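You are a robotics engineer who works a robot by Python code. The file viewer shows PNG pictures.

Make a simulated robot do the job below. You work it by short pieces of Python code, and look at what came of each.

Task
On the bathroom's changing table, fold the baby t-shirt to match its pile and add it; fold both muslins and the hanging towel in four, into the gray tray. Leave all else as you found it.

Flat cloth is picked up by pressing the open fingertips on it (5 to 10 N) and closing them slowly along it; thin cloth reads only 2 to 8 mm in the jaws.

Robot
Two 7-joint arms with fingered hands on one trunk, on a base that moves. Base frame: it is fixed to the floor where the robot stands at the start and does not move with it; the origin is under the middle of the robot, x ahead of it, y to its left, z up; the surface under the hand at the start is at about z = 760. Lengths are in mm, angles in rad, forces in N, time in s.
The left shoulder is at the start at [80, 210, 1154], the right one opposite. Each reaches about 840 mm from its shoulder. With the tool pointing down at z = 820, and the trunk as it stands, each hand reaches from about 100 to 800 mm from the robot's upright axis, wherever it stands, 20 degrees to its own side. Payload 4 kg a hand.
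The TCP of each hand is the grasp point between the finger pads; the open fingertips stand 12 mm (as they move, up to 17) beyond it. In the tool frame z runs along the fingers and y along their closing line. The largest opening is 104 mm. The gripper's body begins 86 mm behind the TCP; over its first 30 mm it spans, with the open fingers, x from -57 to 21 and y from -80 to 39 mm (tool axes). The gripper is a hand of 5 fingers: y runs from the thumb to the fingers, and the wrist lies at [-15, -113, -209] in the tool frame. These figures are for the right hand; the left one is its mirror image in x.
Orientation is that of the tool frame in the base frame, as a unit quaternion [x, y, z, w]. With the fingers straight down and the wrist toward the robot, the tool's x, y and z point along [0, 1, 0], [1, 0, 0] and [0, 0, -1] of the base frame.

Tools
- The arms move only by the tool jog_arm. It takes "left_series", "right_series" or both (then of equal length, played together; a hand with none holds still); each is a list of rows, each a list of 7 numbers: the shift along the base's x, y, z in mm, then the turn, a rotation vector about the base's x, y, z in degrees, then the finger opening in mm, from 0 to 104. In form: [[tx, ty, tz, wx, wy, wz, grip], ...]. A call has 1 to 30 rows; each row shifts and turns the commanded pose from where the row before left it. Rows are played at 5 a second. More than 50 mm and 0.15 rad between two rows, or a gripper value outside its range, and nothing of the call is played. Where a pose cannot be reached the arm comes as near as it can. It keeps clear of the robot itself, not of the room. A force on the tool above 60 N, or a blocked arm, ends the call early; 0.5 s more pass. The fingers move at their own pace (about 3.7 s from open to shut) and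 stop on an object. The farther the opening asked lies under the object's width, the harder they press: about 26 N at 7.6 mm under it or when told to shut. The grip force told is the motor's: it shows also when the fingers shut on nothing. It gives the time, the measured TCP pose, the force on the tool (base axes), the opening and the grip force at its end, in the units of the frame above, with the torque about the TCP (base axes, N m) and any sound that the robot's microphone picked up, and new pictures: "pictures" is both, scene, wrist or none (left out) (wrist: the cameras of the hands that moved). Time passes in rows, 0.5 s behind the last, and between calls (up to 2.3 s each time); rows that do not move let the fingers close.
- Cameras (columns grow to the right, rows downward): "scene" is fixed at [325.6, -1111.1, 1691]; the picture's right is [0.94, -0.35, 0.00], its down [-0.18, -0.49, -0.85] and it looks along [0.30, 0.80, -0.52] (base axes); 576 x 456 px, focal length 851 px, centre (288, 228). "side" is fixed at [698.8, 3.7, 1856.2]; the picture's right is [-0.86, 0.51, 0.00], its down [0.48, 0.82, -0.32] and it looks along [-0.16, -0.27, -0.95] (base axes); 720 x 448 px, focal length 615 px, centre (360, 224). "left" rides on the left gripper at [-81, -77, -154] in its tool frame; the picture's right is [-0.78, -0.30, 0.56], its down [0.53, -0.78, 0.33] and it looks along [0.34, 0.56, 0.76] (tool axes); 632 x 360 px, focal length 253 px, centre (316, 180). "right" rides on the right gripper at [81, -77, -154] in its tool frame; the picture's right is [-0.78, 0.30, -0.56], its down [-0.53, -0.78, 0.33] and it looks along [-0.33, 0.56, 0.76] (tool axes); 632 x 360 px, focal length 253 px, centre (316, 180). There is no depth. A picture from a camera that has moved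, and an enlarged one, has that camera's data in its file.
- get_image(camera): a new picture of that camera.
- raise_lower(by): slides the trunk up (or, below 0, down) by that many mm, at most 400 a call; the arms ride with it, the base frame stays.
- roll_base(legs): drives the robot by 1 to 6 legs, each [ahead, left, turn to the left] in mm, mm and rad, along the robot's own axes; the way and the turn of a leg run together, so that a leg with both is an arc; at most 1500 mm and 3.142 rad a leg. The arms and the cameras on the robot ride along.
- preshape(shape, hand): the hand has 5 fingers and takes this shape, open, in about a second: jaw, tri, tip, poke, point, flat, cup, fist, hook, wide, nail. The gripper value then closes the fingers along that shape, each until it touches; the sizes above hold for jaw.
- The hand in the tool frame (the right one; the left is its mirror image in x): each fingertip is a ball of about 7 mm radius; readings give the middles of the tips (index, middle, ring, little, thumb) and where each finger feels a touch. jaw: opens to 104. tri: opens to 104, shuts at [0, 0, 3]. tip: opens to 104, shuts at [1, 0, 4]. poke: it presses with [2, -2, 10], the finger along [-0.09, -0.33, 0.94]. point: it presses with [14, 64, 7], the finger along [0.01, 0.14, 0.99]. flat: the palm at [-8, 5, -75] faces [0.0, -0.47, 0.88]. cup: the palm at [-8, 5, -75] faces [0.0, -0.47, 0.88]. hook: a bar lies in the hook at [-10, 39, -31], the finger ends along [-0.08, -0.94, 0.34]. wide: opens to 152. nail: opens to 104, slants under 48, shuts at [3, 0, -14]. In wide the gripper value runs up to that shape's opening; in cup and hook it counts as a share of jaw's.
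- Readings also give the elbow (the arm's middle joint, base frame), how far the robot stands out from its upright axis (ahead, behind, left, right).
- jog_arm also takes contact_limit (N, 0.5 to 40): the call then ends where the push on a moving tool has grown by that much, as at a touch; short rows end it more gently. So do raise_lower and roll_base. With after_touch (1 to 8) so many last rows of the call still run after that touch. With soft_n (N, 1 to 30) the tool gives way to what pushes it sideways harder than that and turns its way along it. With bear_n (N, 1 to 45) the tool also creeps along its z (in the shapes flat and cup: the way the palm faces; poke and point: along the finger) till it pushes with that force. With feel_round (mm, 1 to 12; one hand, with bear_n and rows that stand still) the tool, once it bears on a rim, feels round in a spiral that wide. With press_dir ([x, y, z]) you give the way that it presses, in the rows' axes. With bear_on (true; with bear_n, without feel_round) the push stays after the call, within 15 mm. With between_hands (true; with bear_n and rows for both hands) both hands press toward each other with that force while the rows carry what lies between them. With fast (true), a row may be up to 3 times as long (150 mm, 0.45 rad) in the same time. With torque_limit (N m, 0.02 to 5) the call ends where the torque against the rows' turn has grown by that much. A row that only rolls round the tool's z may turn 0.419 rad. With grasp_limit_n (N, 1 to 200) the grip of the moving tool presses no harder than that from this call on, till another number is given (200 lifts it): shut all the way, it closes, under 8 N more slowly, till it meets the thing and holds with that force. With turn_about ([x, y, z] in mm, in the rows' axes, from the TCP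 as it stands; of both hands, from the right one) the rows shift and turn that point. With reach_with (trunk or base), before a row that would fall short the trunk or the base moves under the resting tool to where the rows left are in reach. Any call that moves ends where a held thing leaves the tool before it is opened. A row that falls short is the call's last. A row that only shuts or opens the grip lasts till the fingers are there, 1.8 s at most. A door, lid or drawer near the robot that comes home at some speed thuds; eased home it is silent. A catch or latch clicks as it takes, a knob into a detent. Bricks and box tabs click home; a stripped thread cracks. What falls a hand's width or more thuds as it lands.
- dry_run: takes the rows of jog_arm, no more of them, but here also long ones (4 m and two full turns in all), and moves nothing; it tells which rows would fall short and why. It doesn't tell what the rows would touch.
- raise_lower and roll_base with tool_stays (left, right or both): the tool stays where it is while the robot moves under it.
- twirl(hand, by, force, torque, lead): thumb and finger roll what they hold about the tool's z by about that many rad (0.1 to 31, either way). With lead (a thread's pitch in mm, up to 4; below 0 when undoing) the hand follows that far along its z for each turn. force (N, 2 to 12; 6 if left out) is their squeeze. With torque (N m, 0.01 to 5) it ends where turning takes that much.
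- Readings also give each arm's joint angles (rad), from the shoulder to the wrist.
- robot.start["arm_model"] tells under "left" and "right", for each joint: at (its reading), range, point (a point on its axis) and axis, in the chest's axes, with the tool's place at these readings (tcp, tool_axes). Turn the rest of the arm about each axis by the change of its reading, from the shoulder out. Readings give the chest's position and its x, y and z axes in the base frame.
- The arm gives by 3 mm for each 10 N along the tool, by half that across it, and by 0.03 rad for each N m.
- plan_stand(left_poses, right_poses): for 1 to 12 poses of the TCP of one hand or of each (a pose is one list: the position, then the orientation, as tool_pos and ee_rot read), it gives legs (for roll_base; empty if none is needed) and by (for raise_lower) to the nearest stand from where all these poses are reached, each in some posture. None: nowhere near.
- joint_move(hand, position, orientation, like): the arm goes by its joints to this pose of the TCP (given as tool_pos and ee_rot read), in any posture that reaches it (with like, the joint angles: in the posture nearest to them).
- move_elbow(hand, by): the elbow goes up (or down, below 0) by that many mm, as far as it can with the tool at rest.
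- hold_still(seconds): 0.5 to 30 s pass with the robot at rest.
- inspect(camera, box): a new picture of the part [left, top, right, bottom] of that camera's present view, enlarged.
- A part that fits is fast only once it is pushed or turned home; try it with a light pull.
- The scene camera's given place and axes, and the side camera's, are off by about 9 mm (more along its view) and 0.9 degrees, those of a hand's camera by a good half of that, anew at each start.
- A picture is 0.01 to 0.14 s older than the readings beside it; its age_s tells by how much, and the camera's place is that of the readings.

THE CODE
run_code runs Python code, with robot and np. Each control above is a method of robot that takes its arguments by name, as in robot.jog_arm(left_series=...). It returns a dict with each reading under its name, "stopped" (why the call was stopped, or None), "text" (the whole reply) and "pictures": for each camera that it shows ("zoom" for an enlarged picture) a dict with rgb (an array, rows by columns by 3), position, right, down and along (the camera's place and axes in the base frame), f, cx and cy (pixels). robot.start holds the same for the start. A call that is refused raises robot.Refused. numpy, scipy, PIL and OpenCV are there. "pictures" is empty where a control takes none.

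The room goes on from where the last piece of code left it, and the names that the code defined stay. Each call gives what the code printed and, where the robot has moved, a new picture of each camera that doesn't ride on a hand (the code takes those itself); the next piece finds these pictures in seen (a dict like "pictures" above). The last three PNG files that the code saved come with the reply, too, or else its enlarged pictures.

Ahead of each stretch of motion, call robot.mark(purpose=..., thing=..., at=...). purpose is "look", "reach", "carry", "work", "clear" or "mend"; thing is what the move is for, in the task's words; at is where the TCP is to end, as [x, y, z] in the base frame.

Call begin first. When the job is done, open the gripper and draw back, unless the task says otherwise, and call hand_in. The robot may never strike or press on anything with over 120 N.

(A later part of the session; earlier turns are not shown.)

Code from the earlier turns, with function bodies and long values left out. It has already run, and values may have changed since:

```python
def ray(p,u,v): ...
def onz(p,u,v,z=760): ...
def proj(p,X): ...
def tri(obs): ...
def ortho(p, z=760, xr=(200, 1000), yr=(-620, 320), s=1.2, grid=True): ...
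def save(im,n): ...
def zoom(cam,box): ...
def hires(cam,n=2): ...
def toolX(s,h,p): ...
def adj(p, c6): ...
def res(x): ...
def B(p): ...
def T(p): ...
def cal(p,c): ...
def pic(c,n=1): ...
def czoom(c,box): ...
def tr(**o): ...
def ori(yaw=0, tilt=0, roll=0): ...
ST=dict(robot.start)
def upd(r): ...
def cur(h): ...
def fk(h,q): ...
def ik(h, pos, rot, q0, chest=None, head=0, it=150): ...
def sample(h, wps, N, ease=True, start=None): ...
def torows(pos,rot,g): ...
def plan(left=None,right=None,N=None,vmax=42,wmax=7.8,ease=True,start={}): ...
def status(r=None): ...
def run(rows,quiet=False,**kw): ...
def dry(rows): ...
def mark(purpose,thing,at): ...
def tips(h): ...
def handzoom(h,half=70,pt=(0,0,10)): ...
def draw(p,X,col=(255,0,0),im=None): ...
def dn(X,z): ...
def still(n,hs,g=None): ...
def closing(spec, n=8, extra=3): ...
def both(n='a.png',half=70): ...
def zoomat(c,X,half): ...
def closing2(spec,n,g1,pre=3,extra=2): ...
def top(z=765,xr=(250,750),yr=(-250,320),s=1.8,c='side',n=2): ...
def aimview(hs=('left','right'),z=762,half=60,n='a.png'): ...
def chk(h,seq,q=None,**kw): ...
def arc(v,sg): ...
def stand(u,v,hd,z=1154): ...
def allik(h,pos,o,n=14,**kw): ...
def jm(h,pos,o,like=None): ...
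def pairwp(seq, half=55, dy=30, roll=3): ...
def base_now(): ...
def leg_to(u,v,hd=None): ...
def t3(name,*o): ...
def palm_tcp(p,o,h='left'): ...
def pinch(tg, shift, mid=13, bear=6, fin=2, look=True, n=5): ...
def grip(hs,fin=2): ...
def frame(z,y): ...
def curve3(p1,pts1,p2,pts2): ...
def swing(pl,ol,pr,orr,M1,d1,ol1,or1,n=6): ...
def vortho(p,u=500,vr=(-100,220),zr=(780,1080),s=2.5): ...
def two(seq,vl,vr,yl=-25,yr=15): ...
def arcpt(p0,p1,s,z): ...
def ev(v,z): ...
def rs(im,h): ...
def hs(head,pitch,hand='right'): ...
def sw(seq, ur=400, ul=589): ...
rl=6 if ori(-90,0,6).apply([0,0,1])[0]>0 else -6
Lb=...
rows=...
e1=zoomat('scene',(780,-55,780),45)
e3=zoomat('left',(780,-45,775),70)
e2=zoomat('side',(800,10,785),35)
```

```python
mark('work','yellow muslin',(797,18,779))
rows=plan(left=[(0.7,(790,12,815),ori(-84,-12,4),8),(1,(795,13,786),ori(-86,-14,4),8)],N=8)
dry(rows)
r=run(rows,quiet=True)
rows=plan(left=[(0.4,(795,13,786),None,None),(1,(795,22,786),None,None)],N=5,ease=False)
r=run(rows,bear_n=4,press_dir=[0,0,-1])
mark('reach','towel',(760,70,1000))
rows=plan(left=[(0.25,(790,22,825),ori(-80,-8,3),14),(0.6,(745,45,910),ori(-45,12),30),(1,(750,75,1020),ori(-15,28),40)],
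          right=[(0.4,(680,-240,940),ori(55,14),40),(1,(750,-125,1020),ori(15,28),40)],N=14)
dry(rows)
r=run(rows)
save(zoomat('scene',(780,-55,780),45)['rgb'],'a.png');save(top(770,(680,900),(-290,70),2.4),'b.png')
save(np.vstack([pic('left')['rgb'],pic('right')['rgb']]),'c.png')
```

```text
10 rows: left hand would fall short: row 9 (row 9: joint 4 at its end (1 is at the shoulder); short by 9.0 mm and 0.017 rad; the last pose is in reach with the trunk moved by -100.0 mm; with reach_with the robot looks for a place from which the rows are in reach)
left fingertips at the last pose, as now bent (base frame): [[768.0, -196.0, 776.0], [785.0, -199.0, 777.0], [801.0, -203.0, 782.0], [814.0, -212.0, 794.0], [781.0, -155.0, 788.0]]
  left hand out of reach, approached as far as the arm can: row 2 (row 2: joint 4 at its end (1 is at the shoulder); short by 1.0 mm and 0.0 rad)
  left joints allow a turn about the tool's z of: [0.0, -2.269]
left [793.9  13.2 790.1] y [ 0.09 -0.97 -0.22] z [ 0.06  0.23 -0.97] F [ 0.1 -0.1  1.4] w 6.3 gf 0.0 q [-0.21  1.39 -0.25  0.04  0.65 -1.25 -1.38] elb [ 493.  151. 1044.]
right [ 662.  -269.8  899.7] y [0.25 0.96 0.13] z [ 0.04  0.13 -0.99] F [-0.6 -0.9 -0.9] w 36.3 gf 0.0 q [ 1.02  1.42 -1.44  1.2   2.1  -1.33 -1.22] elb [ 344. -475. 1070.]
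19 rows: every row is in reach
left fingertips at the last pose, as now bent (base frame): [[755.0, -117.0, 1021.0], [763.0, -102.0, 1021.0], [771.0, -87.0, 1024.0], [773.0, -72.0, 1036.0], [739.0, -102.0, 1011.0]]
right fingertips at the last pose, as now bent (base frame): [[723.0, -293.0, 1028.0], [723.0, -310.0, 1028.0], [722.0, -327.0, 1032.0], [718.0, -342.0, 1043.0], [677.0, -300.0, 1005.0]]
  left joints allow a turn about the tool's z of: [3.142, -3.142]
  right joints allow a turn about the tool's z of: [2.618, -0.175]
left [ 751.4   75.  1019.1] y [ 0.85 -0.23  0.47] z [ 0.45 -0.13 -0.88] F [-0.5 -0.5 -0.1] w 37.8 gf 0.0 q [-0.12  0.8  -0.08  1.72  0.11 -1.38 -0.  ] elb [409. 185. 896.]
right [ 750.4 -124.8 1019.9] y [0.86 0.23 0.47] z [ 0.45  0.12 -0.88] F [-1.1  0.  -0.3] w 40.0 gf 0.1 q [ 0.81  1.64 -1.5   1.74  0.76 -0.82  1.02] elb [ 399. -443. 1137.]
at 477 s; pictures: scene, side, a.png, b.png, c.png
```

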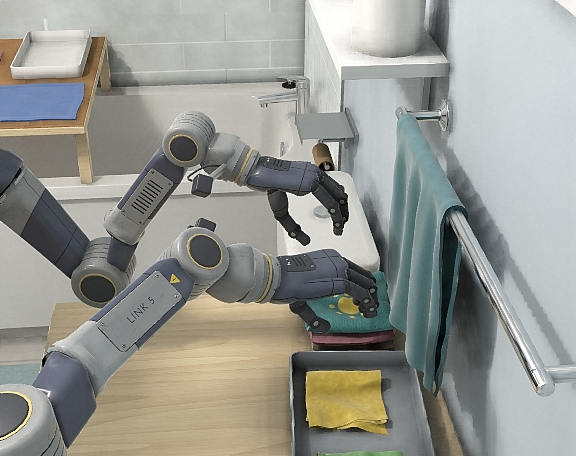

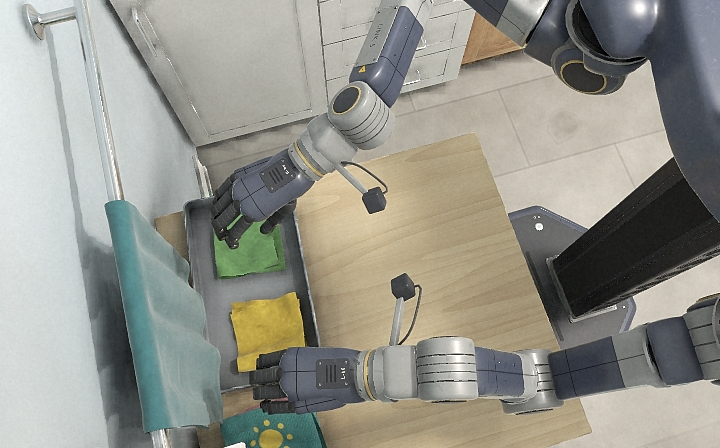

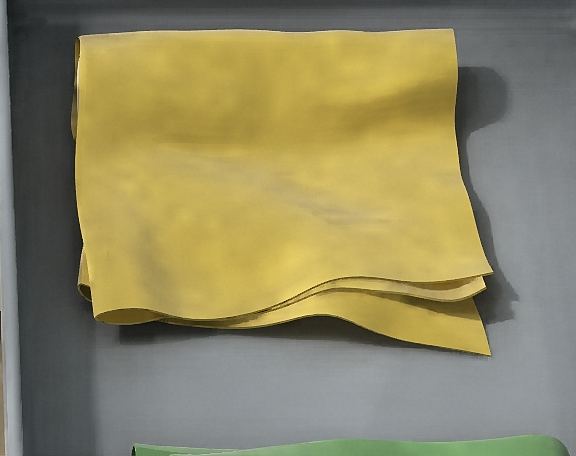

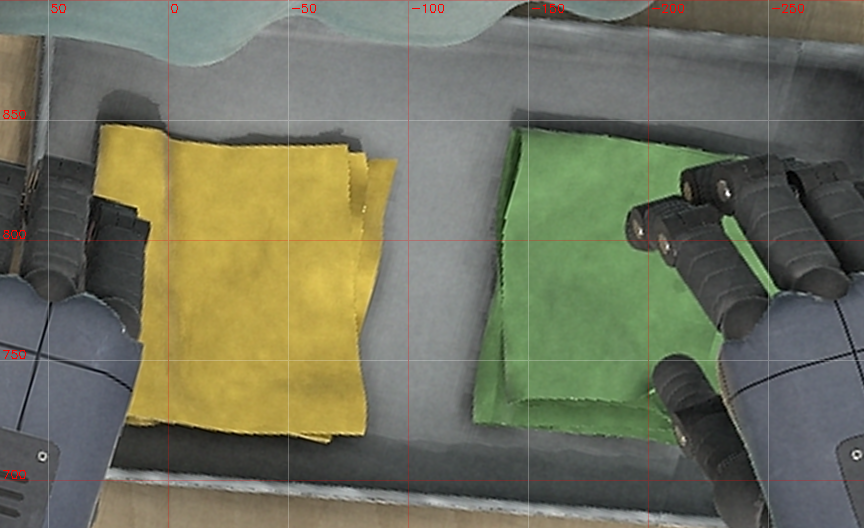

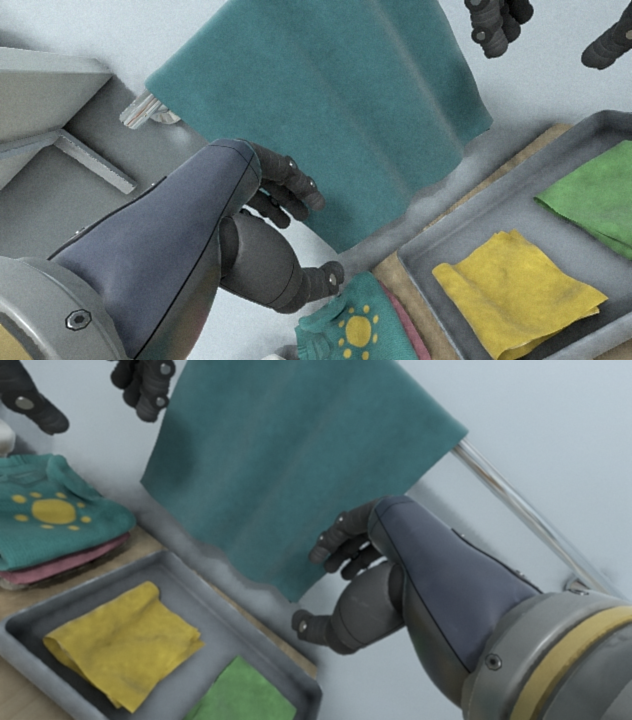

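```python
g1=zoomat('scene',(870,-145,905),30);g2=zoomat('scene',(875,-145,1172),30)
g3=zoomat('right',(870,-145,905),40);g4=zoomat('right',(875,-145,1172),30);g5=zoomat('left',(875,110,1172),35);g6=zoomat('left',(870,-145,905),30)
save(np.hstack([g1['rgb'],g2['rgb']]),'a.png')
save(np.vstack([np.hstack([g3['rgb'],g4['rgb']]),np.hstack([g6['rgb'],g5['rgb']])]),'b.png')
save(ortho(pic('side',2),1178,(800,950),(-200,170),3),'c.png')
```

```text
at 477 s; pictures: a.png, b.png, c.png
```

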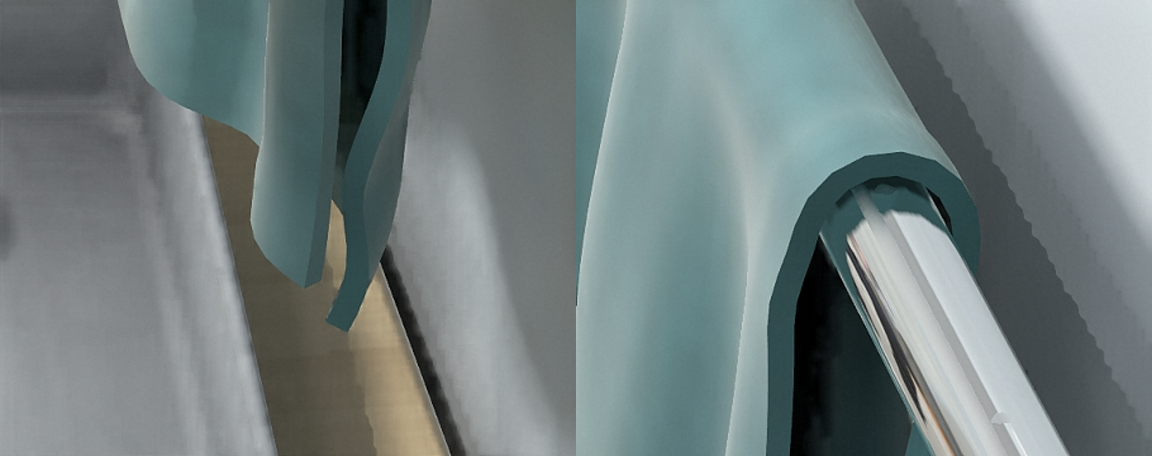

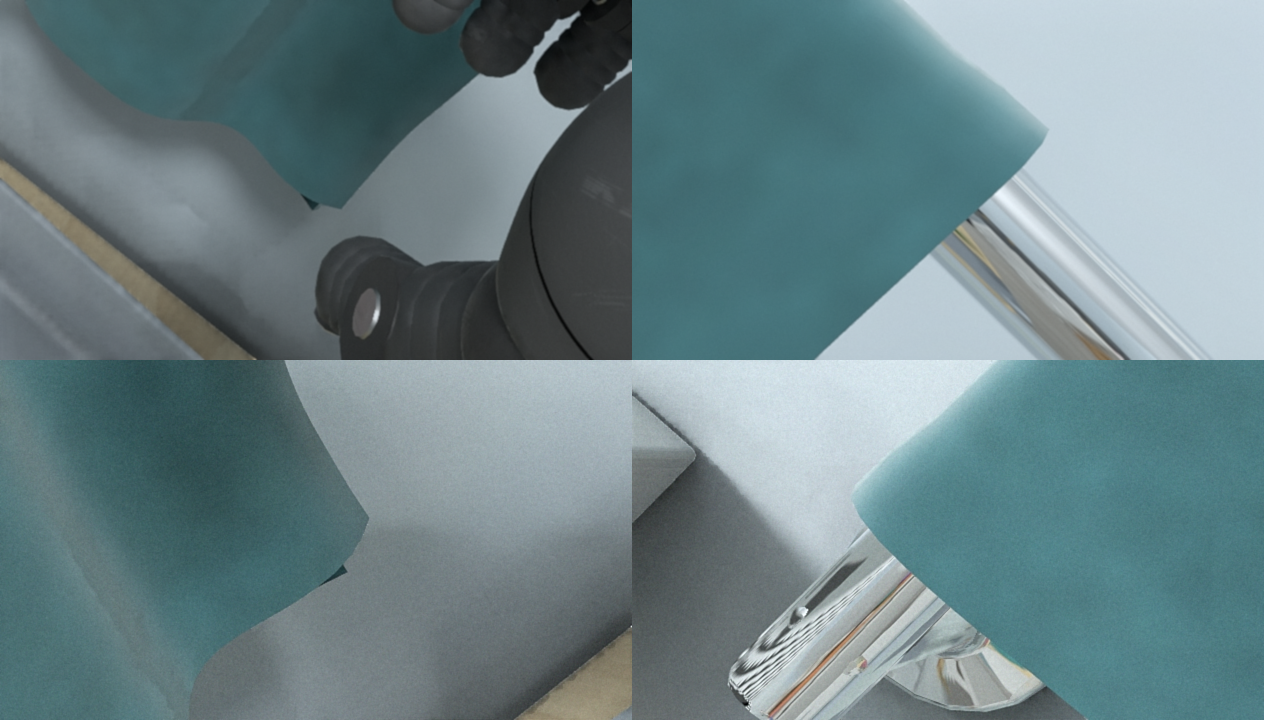

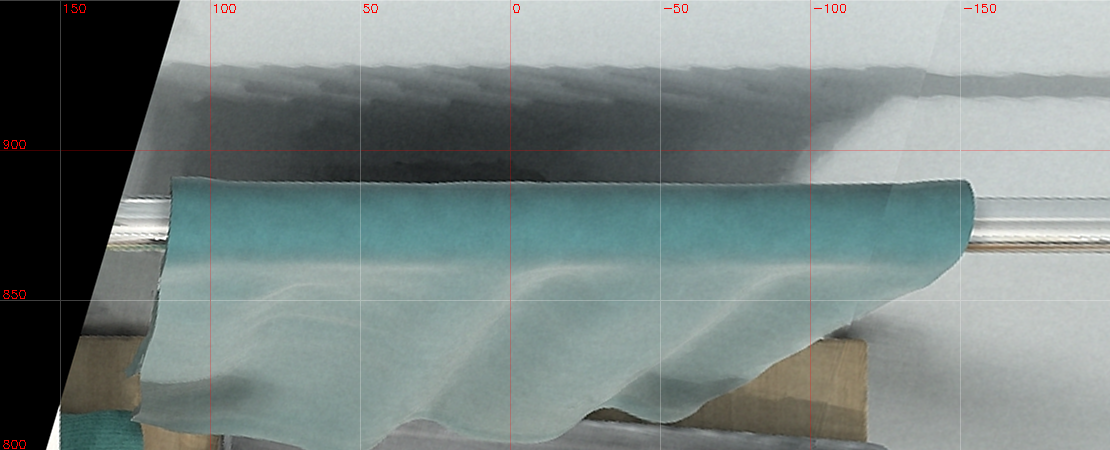

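```python
t3('front corner',(g1,308,286),(g3,342,207),(g6,368,160))
t3('back corner',(g1,330,322),(g3,314,209),(g6,346,211))
t3('top right',(g2,290,162),(g4,415,128))
ps=pic('scene',2)
for zc in (1119,1200):
    print('chest',zc)
    S1=stand(*base_now(),zc)
    chk('left',[((850,80,1230),ori(-5,25)),((876,80,1172),ori(-5,25)),((800,80,1240),ori(-5,25)),((650,80,1200),ori(-10,20))],ST['left_joint angles'],**S1)
    chk('right',[((850,-120,1230),ori(5,25)),((876,-120,1172),ori(5,25)),((800,-120,1240),ori(5,25)),((650,-120,1200),ori(10,20))],ST['right_joint angles'],**S1)
```

```text
front corner [ 871. -157.  901.] [[np.float64(-1.0), np.float64(2.0)], [np.float64(-3.0), np.float64(2.0)], [np.float64(-4.0), np.float64(-5.0)]]
back corner [ 877. -153.  889.] [[np.float64(-0.0), np.float64(1.0)], [np.float64(-3.0), np.float64(2.0)], [np.float64(-2.0), np.float64(-4.0)]]
top right [ 873. -149. 1186.] [[np.float64(-0.0), np.float64(3.0)], [np.float64(1.0), np.float64(-3.0)]]
chest 1119
left (850, 80, 1230) [-0.24  1.64  0.06  0.86 -0.17 -1.42  0.05] err 0.0 m 0.53 [ 499.  137. 1119.] [ 661.  112. 1372.]
left (876, 80, 1172) [-0.28  1.52  0.18  0.88 -0.26 -1.29 -0.  ] err 0.0 m 0.65 [ 493.  123. 1084.] [ 687.  112. 1314.]
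left (800, 80, 1240) [-0.6   1.7   0.62  1.1  -0.76 -1.44 -0.28] err 0.0 m 0.46 [ 448.   30. 1142.] [ 611.  112. 1382.]
left (650, 80, 1200) [-1.09  1.79  0.82  1.68 -1.19 -1.57 -0.7 ] err 0.0 m 0.37 [ 329.  -59. 1172.] [ 477.  126. 1358.]
right (850, -120, 1230) [ 0.11  1.69 -0.51  0.89  0.46 -1.39  0.27] err 0.0 m 0.48 [ 502. -254. 1138.] [ 661. -152. 1372.]
right (876, -120, 1172) [ 0.09  1.55 -0.46  0.9   0.37 -1.29  0.25] err 0.0 m 0.62 [ 503. -247. 1096.] [ 687. -152. 1314.]
right (800, -120, 1240) [ 0.26  1.72 -0.67  1.13  0.65 -1.49  0.43] err 0.0 m 0.45 [ 491. -300. 1149.] [ 611. -152. 1382.]
right (650, -120, 1200) [ 0.69  1.85 -0.86  1.71  1.19 -1.58  0.8 ] err 0.0 m 0.32 [ 420. -408. 1189.] [ 477. -166. 1358.]
chest 1200
left (850, 80, 1230) [-0.24  1.38  0.06  1.08 -0.16 -1.38  0.05] err 0.0 m 0.62 [ 490.  139. 1126.] [ 661.  112. 1372.]
left (876, 80, 1172) [-0.3   1.29  0.19  1.03 -0.24 -1.22 -0.01] err 0.0 m 0.79 [ 477.  123. 1099.] [ 687.  112. 1314.]
left (800, 80, 1240) [-0.71  1.52  0.76  1.3  -0.77 -1.33 -0.39] err 0.0 m 0.64 [ 424.    4. 1172.] [ 611.  112. 1382.]
left (650, 80, 1200) [-1.16  1.62  0.97  1.87 -1.06 -1.46 -0.78] err 0.0 m 0.55 [ 311.  -72. 1204.] [ 477.  126. 1358.]
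right (850, -120, 1230) [ 0.27  1.53 -0.76  1.1   0.58 -1.28  0.45] err 0.0 m 0.63 [ 490. -303. 1176.] [ 661. -152. 1372.]
right (876, -120, 1172) [ 0.23  1.4  -0.73  1.06  0.48 -1.16  0.41] err 0.0 m 0.76 [ 488. -291. 1136.] [ 687. -152. 1314.]
right (800, -120, 1240) [ 0.4   1.58 -0.88  1.33  0.7  -1.37  0.59] err 0.0 m 0.58 [ 476. -341. 1192.] [ 611. -152. 1382.]
right (650, -120, 1200) [ 0.76  1.69 -1.02  1.9   1.06 -1.46  0.91] err 0.0 m 0.47 [ 410. -428. 1228.] [ 477. -166. 1358.]
at 477 s; pictures: 1482_zoom.png, 1483_zoom.png, 1484_zoom.png
```

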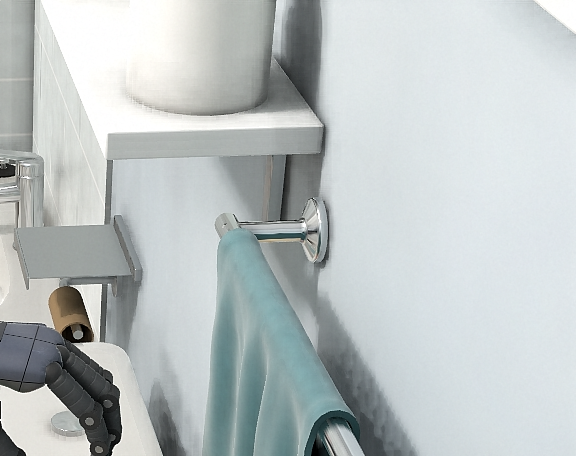

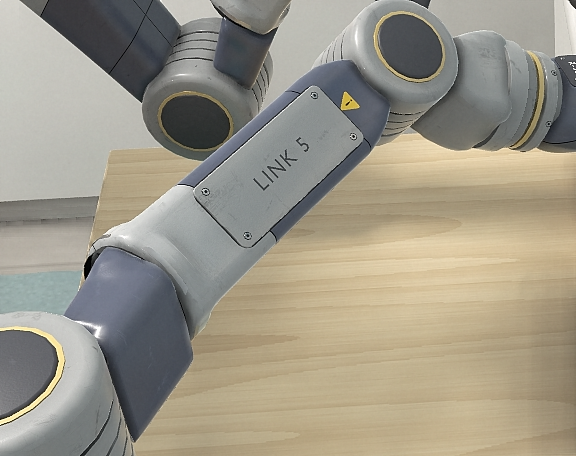

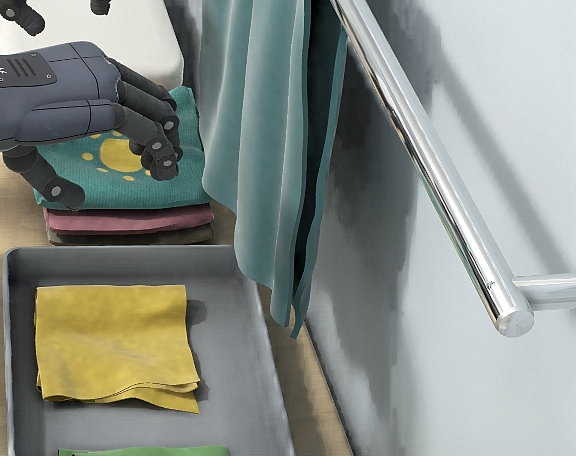

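```python
h1=czoom('scene',[300,10,480,152]);h2=czoom('left',[0,20,246,160])
save(h1['rgb'],'a.png');save(h2['rgb'],'b.png')
```

```text
at 477 s; pictures: a.png, b.png
```

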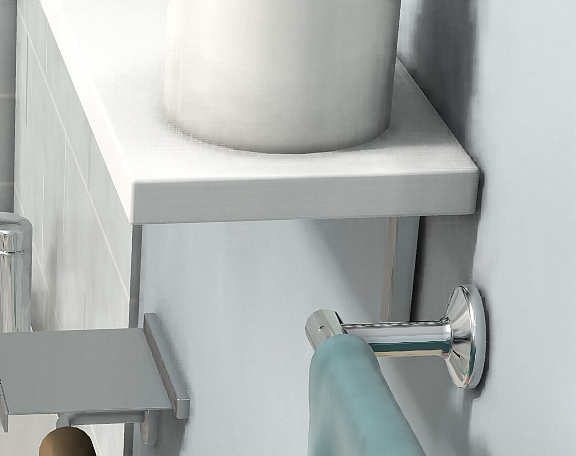

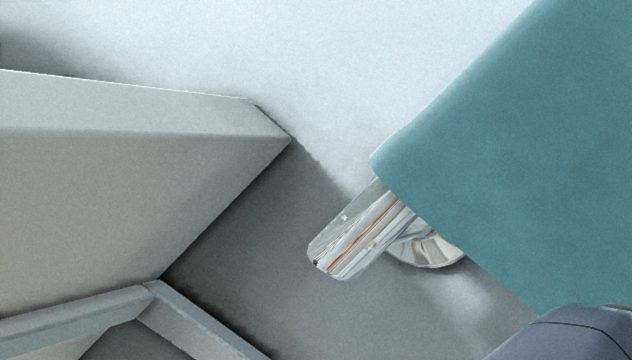

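```python
t3('shelf back bottom',(h1,474,213),(h2,291,139))
t3('shelf back top',(h1,478,172),(h2,252,100))
t3('bar end',(h1,322,322),(h2,322,268))
print(onz(h1,133,224,1263).round(0))
```

```text
shelf back bottom [ 943.  153. 1228.] [[np.float64(-0.0), np.float64(-0.0)], [np.float64(0.0), np.float64(0.0)]]
shelf back top [ 943.  152. 1247.] [[np.float64(1.0), np.float64(2.0)], [np.float64(-2.0), np.float64(-1.0)]]
bar end [ 878.  160. 1174.] [[np.float64(-1.0), np.float64(-1.0)], [np.float64(2.0), np.float64(0.0)]]
[ 771.   66. 1263.]
at 477 s; pictures: none, as the robot has not moved
```

```python
mark('reach','towel',(875,78,1172))
rows=plan(left=[(0.45,(790,76,1170),ori(-10,20),44),(0.75,(845,77,1222),ori(-9,12),46),(1,(874,78,1205),ori(-8,9),46)],
          right=[(0.45,(790,-122,1170),ori(11,20),44),(0.75,(845,-121,1222),ori(10,12),46),(1,(874,-120,1205),ori(9,9),46)],N=13)
dry(rows)
r=run(rows)
print(tips('left').round(0),tips('right').round(0))
both('a.png',70);save(zoomat('scene',(875,-20,1210),70)['rgb'],'b.png')
```

```text
13 rows: left hand would fall short: row 12, 13 (row 12: the arm would meet the robot's body; short by 9.0 mm and 0.017 rad; the last pose is in reach with the trunk moved by 150.0 mm; with reach_with the robot looks for a place from which the rows are in reach)
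right hand would fall short: row 13 (row 13: the arm would meet the robot's body; short by 8.0 mm and 0.017 rad; the last pose is in reach with the trunk moved by 100.0 mm; with reach_with the robot looks for a place from which the rows are in reach)
left fingertips at the last pose, as now bent (base frame): [[890.0, -148.0, 1205.0], [897.0, -132.0, 1206.0], [902.0, -116.0, 1209.0], [908.0, -102.0, 1222.0], [842.0, -122.0, 1198.0]]
right fingertips at the last pose, as now bent (base frame): [[847.0, -321.0, 1205.0], [847.0, -338.0, 1205.0], [845.0, -354.0, 1209.0], [843.0, -369.0, 1222.0], [793.0, -322.0, 1198.0]]
  left hand out of reach, approached as far as the arm can: row 12 (row 12: the arm would meet the robot's body; short by 8.0 mm and 0.017 rad)
  left joints allow a turn about the tool's z of: [0.0, -0.175]
  right joints allow a turn about the tool's z of: [0.349, 0.0]
left [ 863.8   76.9 1217.6] y [ 0.97 -0.15  0.18] z [ 0.17 -0.03 -0.98] F [-0.  -0.4  2. ] w 43.5 gf 0.0 q [-0.17  1.95 -0.08  0.26  0.05 -1.38  0.04] elb [ 490.  161. 1211.]
right [ 869.7 -121.  1211.7] y [0.97 0.16 0.17] z [ 0.17  0.02 -0.99] F [-0.5 -1.2 -0.4] w 46.1 gf 0.1 q [-0.08  1.95 -0.22  0.25  0.27 -1.38 -0.03] elb [ 492. -196. 1211.]
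[[ 892.   66. 1218.]
 [ 895.   84. 1218.]
 [ 898.  100. 1223.]
 [ 900.  114. 1236.]
 [ 834.   80. 1210.]] [[ 898. -110. 1213.]
 [ 901. -127. 1213.]
 [ 903. -142. 1217.]
 [ 907. -158. 1230.]
 [ 840. -125. 1204.]]
at 482 s; pictures: scene, side, a.png, b.png
```

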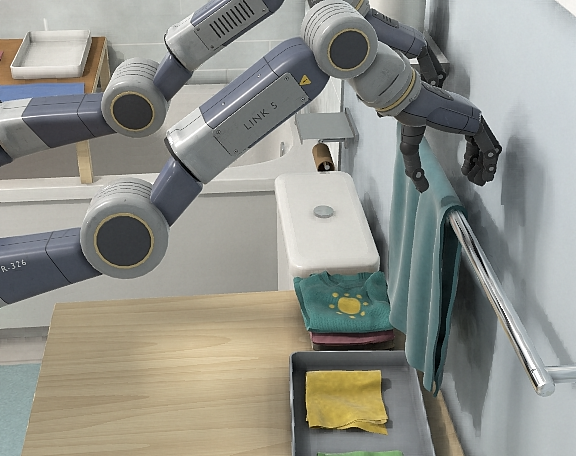

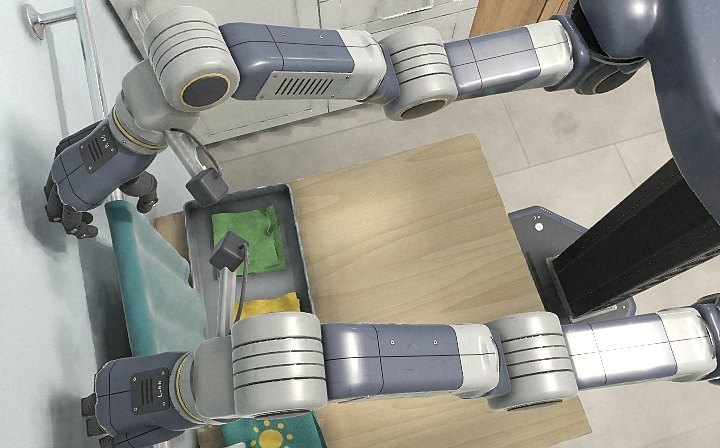

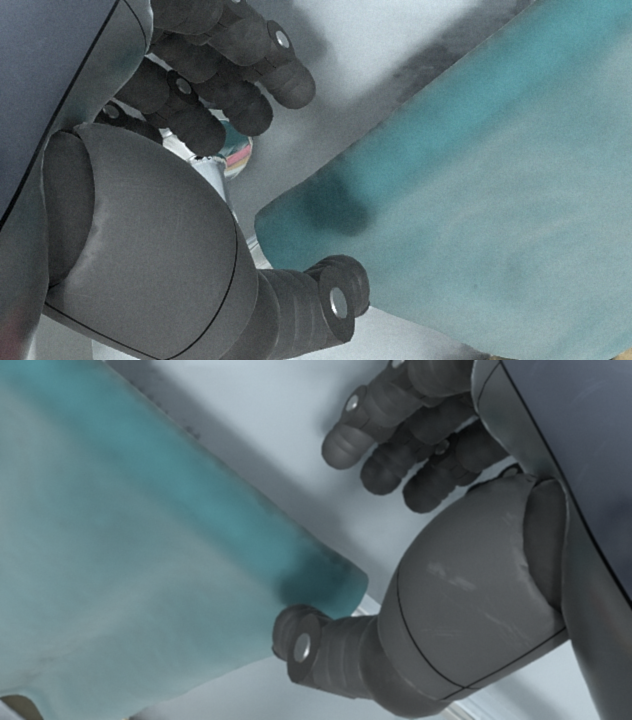

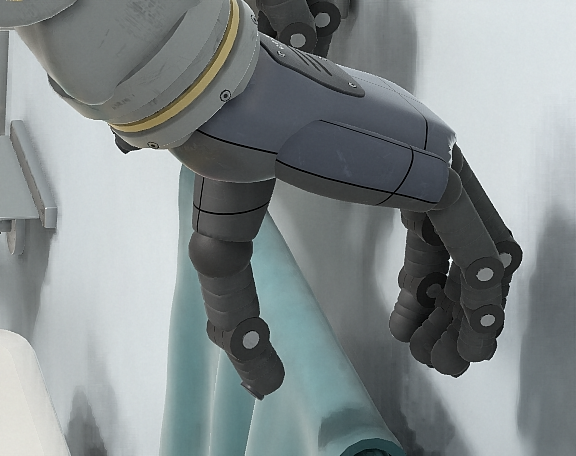

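```python
r=upd(robot.raise_lower(by=110,tool_stays='both'));status(r)
rows=plan(left=[(0.4,(875,78,1202),ori(-8,9),46),(1,(876,78,1173),ori(-8,9),46)],right=[(0.4,(875,-120,1202),ori(9,9),46),(1,(876,-120,1173),ori(9,9),46)],N=5)
res=robot.dry_run(left_series=rows['left'],right_series=rows['right']);print(res['text'][:300])
if 'every row is in reach' in res['text']:
    r=run(rows)
    print(tips('left').round(0),tips('right').round(0))
    both('a.png',60);save(zoomat('scene',(875,-120,1180),40)['rgb'],'b.png')
```

```text
left [ 863.5   77.5 1216.1] y [ 0.97 -0.15  0.18] z [ 0.17 -0.03 -0.98] F [ 0.4 -0.2  0.8] w 43.5 gf 0.1 q [-0.15  1.53 -0.08  0.75  0.05 -1.45  0.06] elb [ 503.  165. 1196.]
right [ 868.7 -120.7 1210.8] y [0.97 0.16 0.17] z [ 0.17  0.02 -0.99] F [-0.2 -1.2 -0.3] w 46.1 gf 0.0 q [-0.02  1.53 -0.23  0.74  0.25 -1.43  0.04] elb [ 506. -211. 1197.]
every row is in reach
left fingertips at the last pose, as now bent (base frame): [[895.0, -149.0, 1175.0], [902.0, -134.0, 1175.0], [908.0, -118.0, 1179.0], [913.0, -105.0, 1192.0], [842.0, -122.0, 1166.0]]
right fingertips at the last pose, as now bent (base frame): [[854.0, -321.0, 1175.0], [853.
  left joints allow a turn about the tool's z of: [0.698, -0.873]
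  right joints allow a turn about the tool's z of: [1.047, -0.698]
left [ 876.8   77.6 1173.8] y [ 0.98 -0.13  0.16] z [ 0.16 -0.01 -0.99] F [-0.9 -0.3  0.1] w 43.5 gf 0.0 q [-0.15  1.47 -0.09  0.71  0.04 -1.37  0.07] elb [ 501.  165. 1178.]
right [ 876.3 -119.8 1173.5] y [0.98 0.15 0.15] z [ 0.15  0.03 -0.99] F [-0.7 -0.6  0.5] w 46.1 gf 0.1 q [-0.02  1.47 -0.23  0.74  0.25 -1.38  0.04] elb [ 503. -212. 1178.]
[[ 905.   67. 1174.]
 [ 908.   85. 1174.]
 [ 910.  102. 1178.]
 [ 912.  115. 1192.]
 [ 847.   81. 1166.]] [[ 905. -109. 1174.]
 [ 908. -126. 1174.]
 [ 910. -142. 1178.]
 [ 913. -157. 1190.]
 [ 846. -124. 1166.]]
at 486 s; pictures: scene, side, a.png, b.png
```

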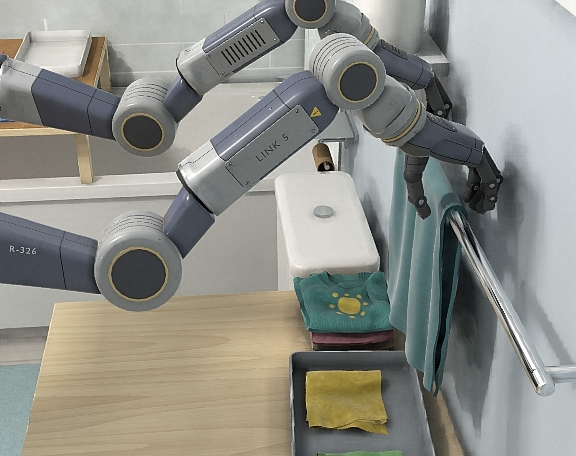

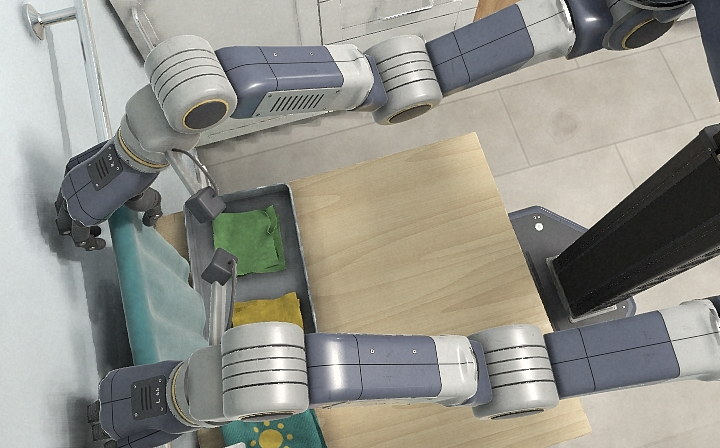

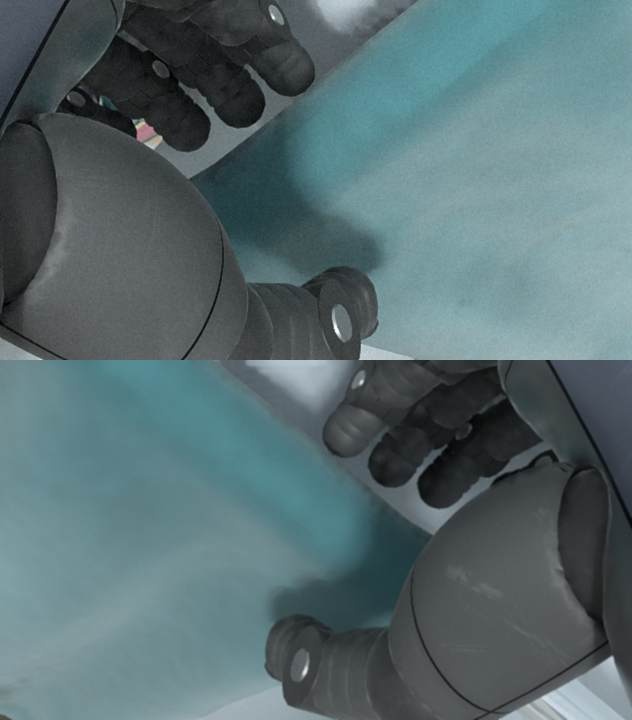

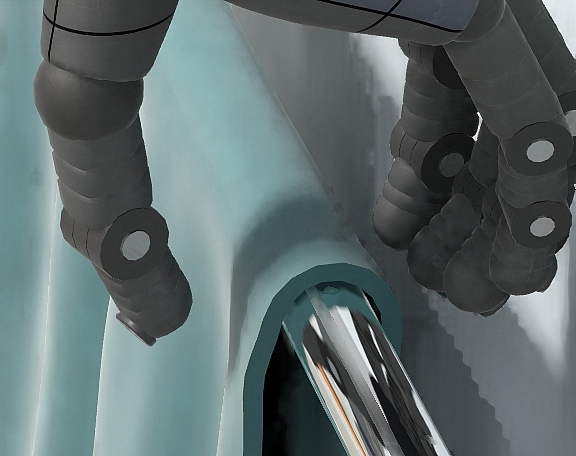

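```python
mark('work','towel',(872,78,1203))
rows=plan(left=[(1,(876,78,1171),None,22)],right=[(1,(876,-120,1171),None,22)],N=5,ease=False)
for h in rows: rows[h]+=[[0,0,0,0,0,0,22.]]
r=run(rows,grasp_limit_n=8)
i1=zoomat('scene',(875,-120,1180),36)['rgb']
rows=plan(left=[(0.6,(875,78,1189),None,10),(1,(873,78,1203),None,3)],right=[(0.6,(875,-120,1189),None,10),(1,(873,-120,1203),None,3)],N=10,ease=False)
r=run(rows)
both('a.png',50);save(np.hstack([i1,zoomat('scene',(875,-120,1190),36)['rgb']]),'b.png')
```

```text
left joints allow a turn about the tool's z of: [0.698, -0.873]
  right joints allow a turn about the tool's z of: [1.047, -0.698]
left [ 877.4   77.3 1171.3] y [ 0.98 -0.13  0.16] z [ 0.16 -0.01 -0.99] F [2.6 0.  2.2] w 21.0 gf 1.3 q [-0.15  1.46 -0.09  0.72  0.04 -1.37  0.07] elb [ 500.  166. 1176.]
right [ 876.8 -119.5 1170.9] y [0.98 0.15 0.15] z [ 0.15  0.03 -0.99] F [-1.1 -0.8 -0.2] w 21.8 gf 2.5 q [-0.02  1.46 -0.23  0.74  0.25 -1.38  0.04] elb [ 502. -211. 1176.]
  left joints allow a turn about the tool's z of: [0.698, -0.873]
  right joints allow a turn about the tool's z of: [1.047, -0.698]
left [ 872.    78.5 1203.2] y [ 0.98 -0.13  0.15] z [ 0.15 -0.01 -0.99] F [-0.3  0.1  0. ] w 9.1 gf 8.0 q [-0.15  1.54 -0.09  0.68  0.04 -1.41  0.07] elb [ 503.  164. 1199.]
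right [ 872.8 -120.6 1204.6] y [0.98 0.15 0.15] z [ 0.15  0.03 -0.99] F [-1.  -1.5 -0.8] w 10.1 gf 8.1 q [-0.03  1.54 -0.22  0.7   0.25 -1.42  0.04] elb [ 505. -210. 1199.]
at 494 s; pictures: scene, side, a.png, b.png
```

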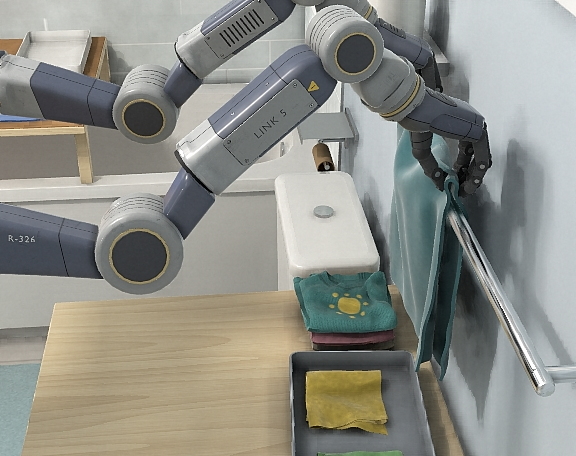

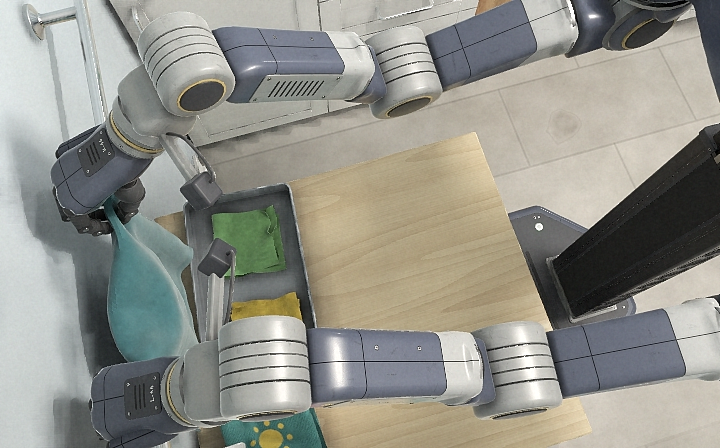

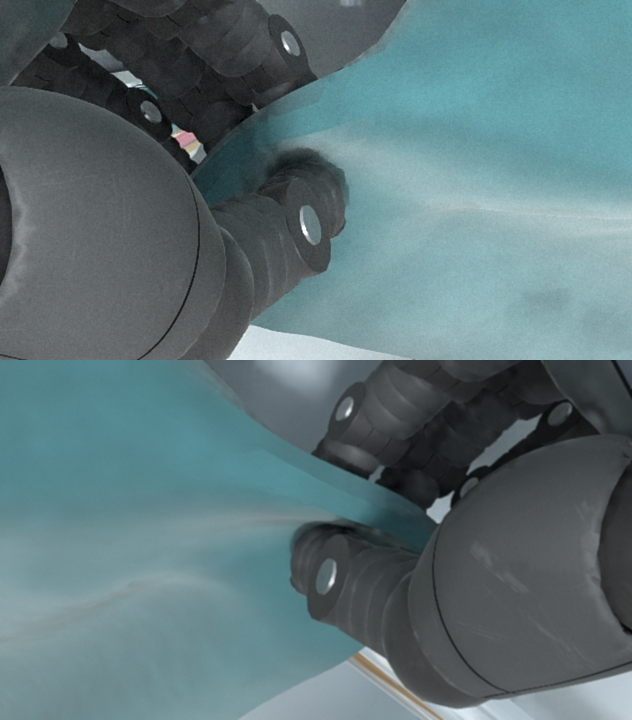

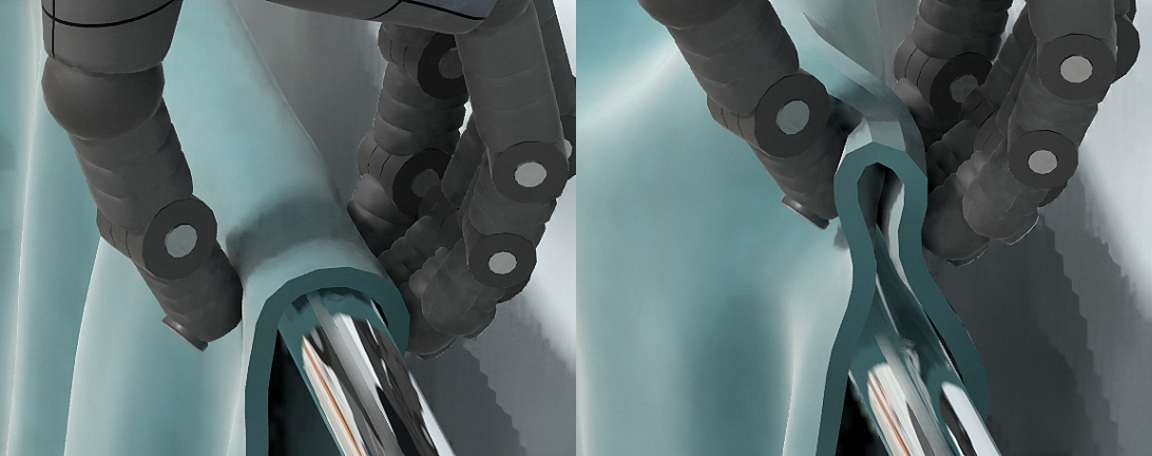

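```python
mark('carry','towel',(660,79,1385))
rows=plan(left=[(0.25,(848,78,1250),ori(-9,14),2),(0.65,(760,79,1345),ori(-10,28),2),(1,(660,79,1390),ori(-11,32),2)],
          right=[(0.25,(848,-121,1250),ori(10,14),2),(0.65,(760,-121,1345),ori(11,28),2),(1,(660,-121,1390),ori(12,32),2)],N=13)
res=robot.dry_run(left_series=rows['left'],right_series=rows['right']);print(res['text'][:200])
if 'every row is in reach' in res['text']:
    r=run(rows,grasp_limit_n=13)
    both('a.png',150);save(zoomat('scene',(700,-20,1250),200)['rgb'],'b.png')
```

```text
every row is in reach
left fingertips at the last pose, as now bent (base frame): [[668.0, -91.0, 1393.0], [675.0, -75.0, 1393.0], [679.0, -59.0, 1395.0], [678.0, -42.0, 1405.0], [655.0, -79.0, 1386.0
  left joints allow a turn about the tool's z of: [1.745, -0.524]
  right joints allow a turn about the tool's z of: [0.698, -1.745]
left [ 660.1   79.1 1389.3] y [ 0.84 -0.16  0.52] z [ 0.51 -0.1  -0.85] F [-0.5 -0.6  0.8] w 6.2 gf 13.0 q [-0.19  1.58 -0.1   1.64  0.04 -2.01  0.11] elb [ 503.  154. 1213.]
right [ 660.7 -120.9 1389.4] y [0.83 0.18 0.53] z [ 0.51  0.11 -0.85] F [-1.5  0.3 -1.3] w 7.4 gf 13.1 q [ 0.03  1.59 -0.15  1.65  0.31 -2.    0.18] elb [ 507. -224. 1216.]
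at 500 s; pictures: scene, side, a.png, b.png
```

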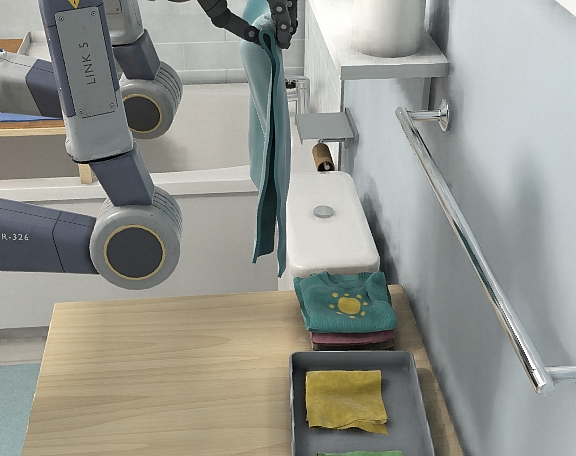

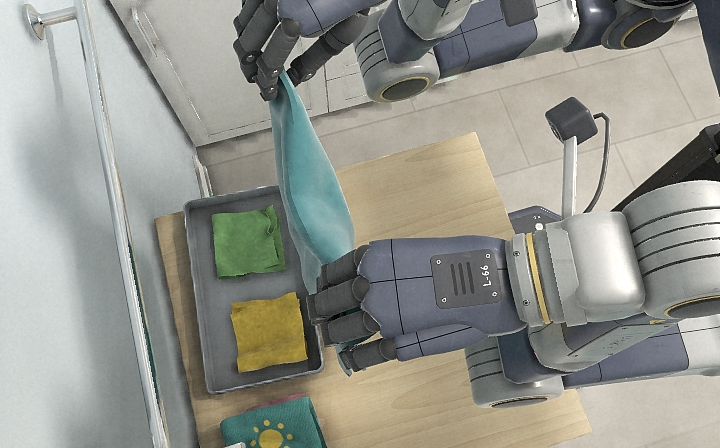

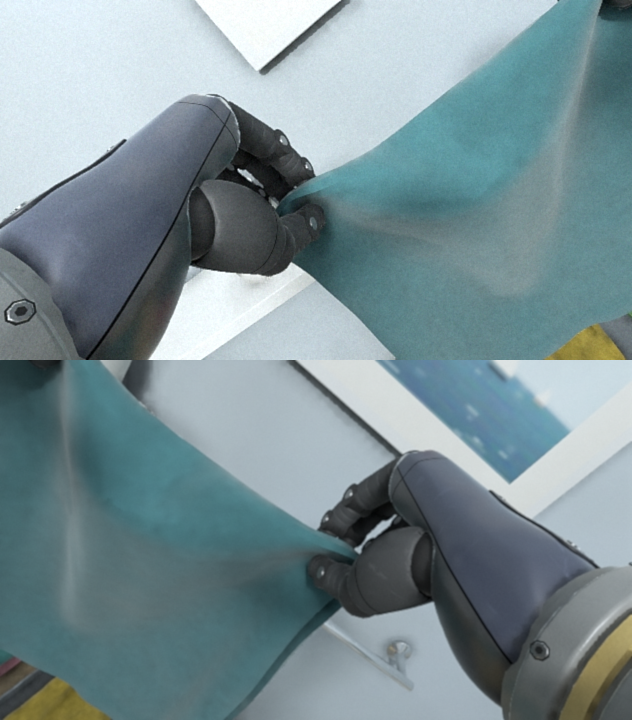

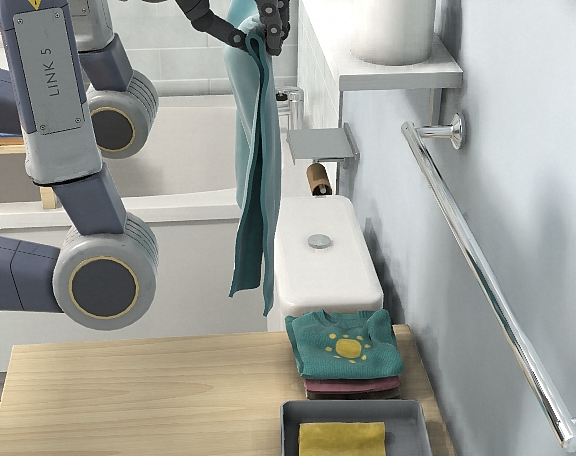

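```python
S2=stand(-40,0,0,1150)
print('lay')
chk('left',[((490,79,1310),ori(-11,32)),((500,130,1200),ori(-55,20)),((503,195,1075),ori(-100,5)),((503,50,940),ori(-100,0)),((503,-135,792),ori(-100,5))],ST['left_joint angles'],**S2)
chk('right',[((490,-121,1310),ori(12,32)),((360,0,1200),ori(-33,0)),((303,195,1075),ori(-78,-25)),((303,50,940),ori(-78,-25)),((303,-135,792),ori(-78,-20))],ST['right_joint angles'],**S2)
print('edge')
chk('left',[((280,130,790),ori(-15,28)),((303,125,752),ori(-15,41)),((420,125,1060),ori(-10,20))],[-0.3,-0.7,-0.2,2,-0.5,0.1,0.3],**S2)
chk('right',[((280,-110,790),ori(15,28)),((303,-110,752),ori(15,41)),((420,-110,1060),ori(10,20))],[-0.3,-0.7,-0.2,2,-0.5,0.1,0.3],**S2)
```

```text
lay
left (490, 79, 1310) [ 0.49  1.89 -0.75  1.63  0.96 -1.62  0.78] err 0.0 m 0.28 [ 286.  361. 1230.] [ 290.  133. 1427.]
left (500, 130, 1200) [ 0.72  1.58 -0.75  1.4   1.7  -1.42 -0.24] err 0.0 m 0.58 [ 254.  419. 1139.] [ 410.  285. 1358.]
left (503, 195, 1075) [ 0.6   1.62 -1.11  0.85  2.05 -1.83 -1.29] err 0.0 m 0.18 [ 274.  397. 1157.] [ 541.  322. 1274.]
left (503, 50, 940) [ 0.37  1.36 -1.18  1.03  1.77 -1.51 -1.13] err 0.0 m 0.5 [ 303.  334. 1079.] [ 537.  159. 1149.]
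left (503, -135, 792) [-0.24  1.1  -0.75  0.49  1.37 -1.24 -1.33] err 0.0 m 0.46 [ 294.  163. 1001.] [541.  -8. 991.]
right (490, -121, 1310) [ 0.65  1.86 -0.7   1.66  1.07 -1.55  0.7 ] err 0.0 m 0.31 [ 261. -396. 1222.] [ 291. -179. 1427.]
right (360, 0, 1200) [ 0.07  2.16 -1.33  1.44  1.64 -2.01  1.88] err 91.0 m 0.0 [ 286. -245. 1315.] [ 282.   47. 1385.]
right (303, 195, 1075) [-0.51  1.99 -1.67  0.99  1.92 -1.92  2.85] err 0.0 m 0.09 [ 284.  -92. 1276.] [ 285.  206. 1313.]
right (303, 50, 940) [ 0.01  1.84 -1.72  1.69  1.8  -1.6   3.  ] err 0.3 m 0.0 [ 325. -232. 1235.] [ 285.   61. 1178.]
right (303, -135, 792) [ 0.7   1.15 -1.84  1.99  0.96 -1.79  2.71] err 0.0 m 0.22 [ 236. -401. 1034.] [ 281. -104. 1027.]
edge
left (280, 130, 790) [-0.37 -0.86  0.02  2.2  -0.33 -0.23  0.37] err 0.0 m 0.29 [-187.  297.  968.] [ 92. 196. 921.]
left (303, 125, 752) [-0.15 -0.77 -0.02  1.89 -0.37  0.25  0.32] err 0.0 m 0.38 [-183.  245.  948.] [ 92. 197. 835.]
left (420, 125, 1060) [-1.27  1.51  1.2   2.24 -0.87 -1.44 -1.07] err 0.0 m 0.32 [ 108.  -79. 1124.] [ 247.  171. 1218.]
right (280, -110, 790) [-0.34 -0.83 -0.06  2.19 -0.51 -0.26  0.51] err 0.0 m 0.32 [-183. -289.  963.] [  92. -176.  921.]
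right (303, -110, 752) [-0.06 -0.77 -0.09  1.88 -0.48  0.26  0.38] err 0.0 m 0.39 [-184. -225.  948.] [  92. -182.  835.]
right (420, -110, 1060) [-1.3   1.47  1.18  2.23 -0.87 -1.43 -1.01] err 0.0 m 0.33 [  99.   83. 1112.] [ 247. -156. 1218.]
at 500 s; pictures: none, as the robot has not moved
```

```python
mark('carry','towel',(490,79,1389))
r=upd(robot.roll_base(legs=[leg_to(-40,0,0)]));print(base_now(),r['stopped'])
pl,ol=cur('left');pr,orr=cur('right');print(pl,pr)
def rot2(t,M,phi,yl,tl,yr,tr,half=100):
    n=np.array([-np.sin(np.radians(phi)),np.cos(np.radians(phi)),0]);M=np.array(M,float)
    return (t,M+half*n,ori(yl,tl),None),(t,M-half*n,ori(yr,tr),None)
W=[rot2(0.3,(470,30,1290),-22,-32,26,-6,22),rot2(0.55,(440,100,1200),-50,-60,16,-28,6),rot2(0.8,(412,170,1125),-78,-85,6,-52,-12),rot2(1,(403,198,1080),-90,-97,2,-64,-20)]
rowsA=plan(left=[w[0] for w in W],right=[w[1] for w in W],N=14)
def lay(seq): return dict(left=[(t,(503,v,z),ori(-97,tl),None) for t,v,z,tl,tr in seq],right=[(t,(303,v,z),ori(-64,tr),None) for t,v,z,tl,tr in seq])
seqB=[(0.15,168,1043,0,-20),(0.42,70,955,-2,-20),(0.7,-45,862,0,-20),(0.9,-112,808,4,-18),(1,-132,793,6,-15)]
rowsB=plan(**lay(seqB),N=14,start={'left':(W[-1][0][1],W[-1][0][2],2),'right':(W[-1][1][1],W[-1][1][2],2)}) if False else None
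print(len(rowsA['left']))
res=robot.dry_run(left_series=rowsA['left'],right_series=rowsA['right']);print(res['text'][:400])
```

```text
(np.float64(-41.28837814451171), np.float64(-1.6612736667412662), np.float64(0.22819603491257281)) None
[ 488.32218929   81.50300267 1390.2       ] [ 488.73263795 -117.9143274  1389.8       ]
20
right hand would fall short: row 8, 9, 10, 11, 12, 13, 14, 15, 16, 17, 18, 19, 20 (row 8: the arm would meet the robot's body; short by 23.0 mm and 0.07 rad; the last pose is in reach with the trunk moved by 200.0 mm; with reach_with the robot looks for a place from which the rows are in reach)
left fingertips at the last pose, as now bent (base frame): [[527.0, 63.0, 1076.0], [543.0, 58.0, 1076.0
at 503 s; pictures: scene, side
```

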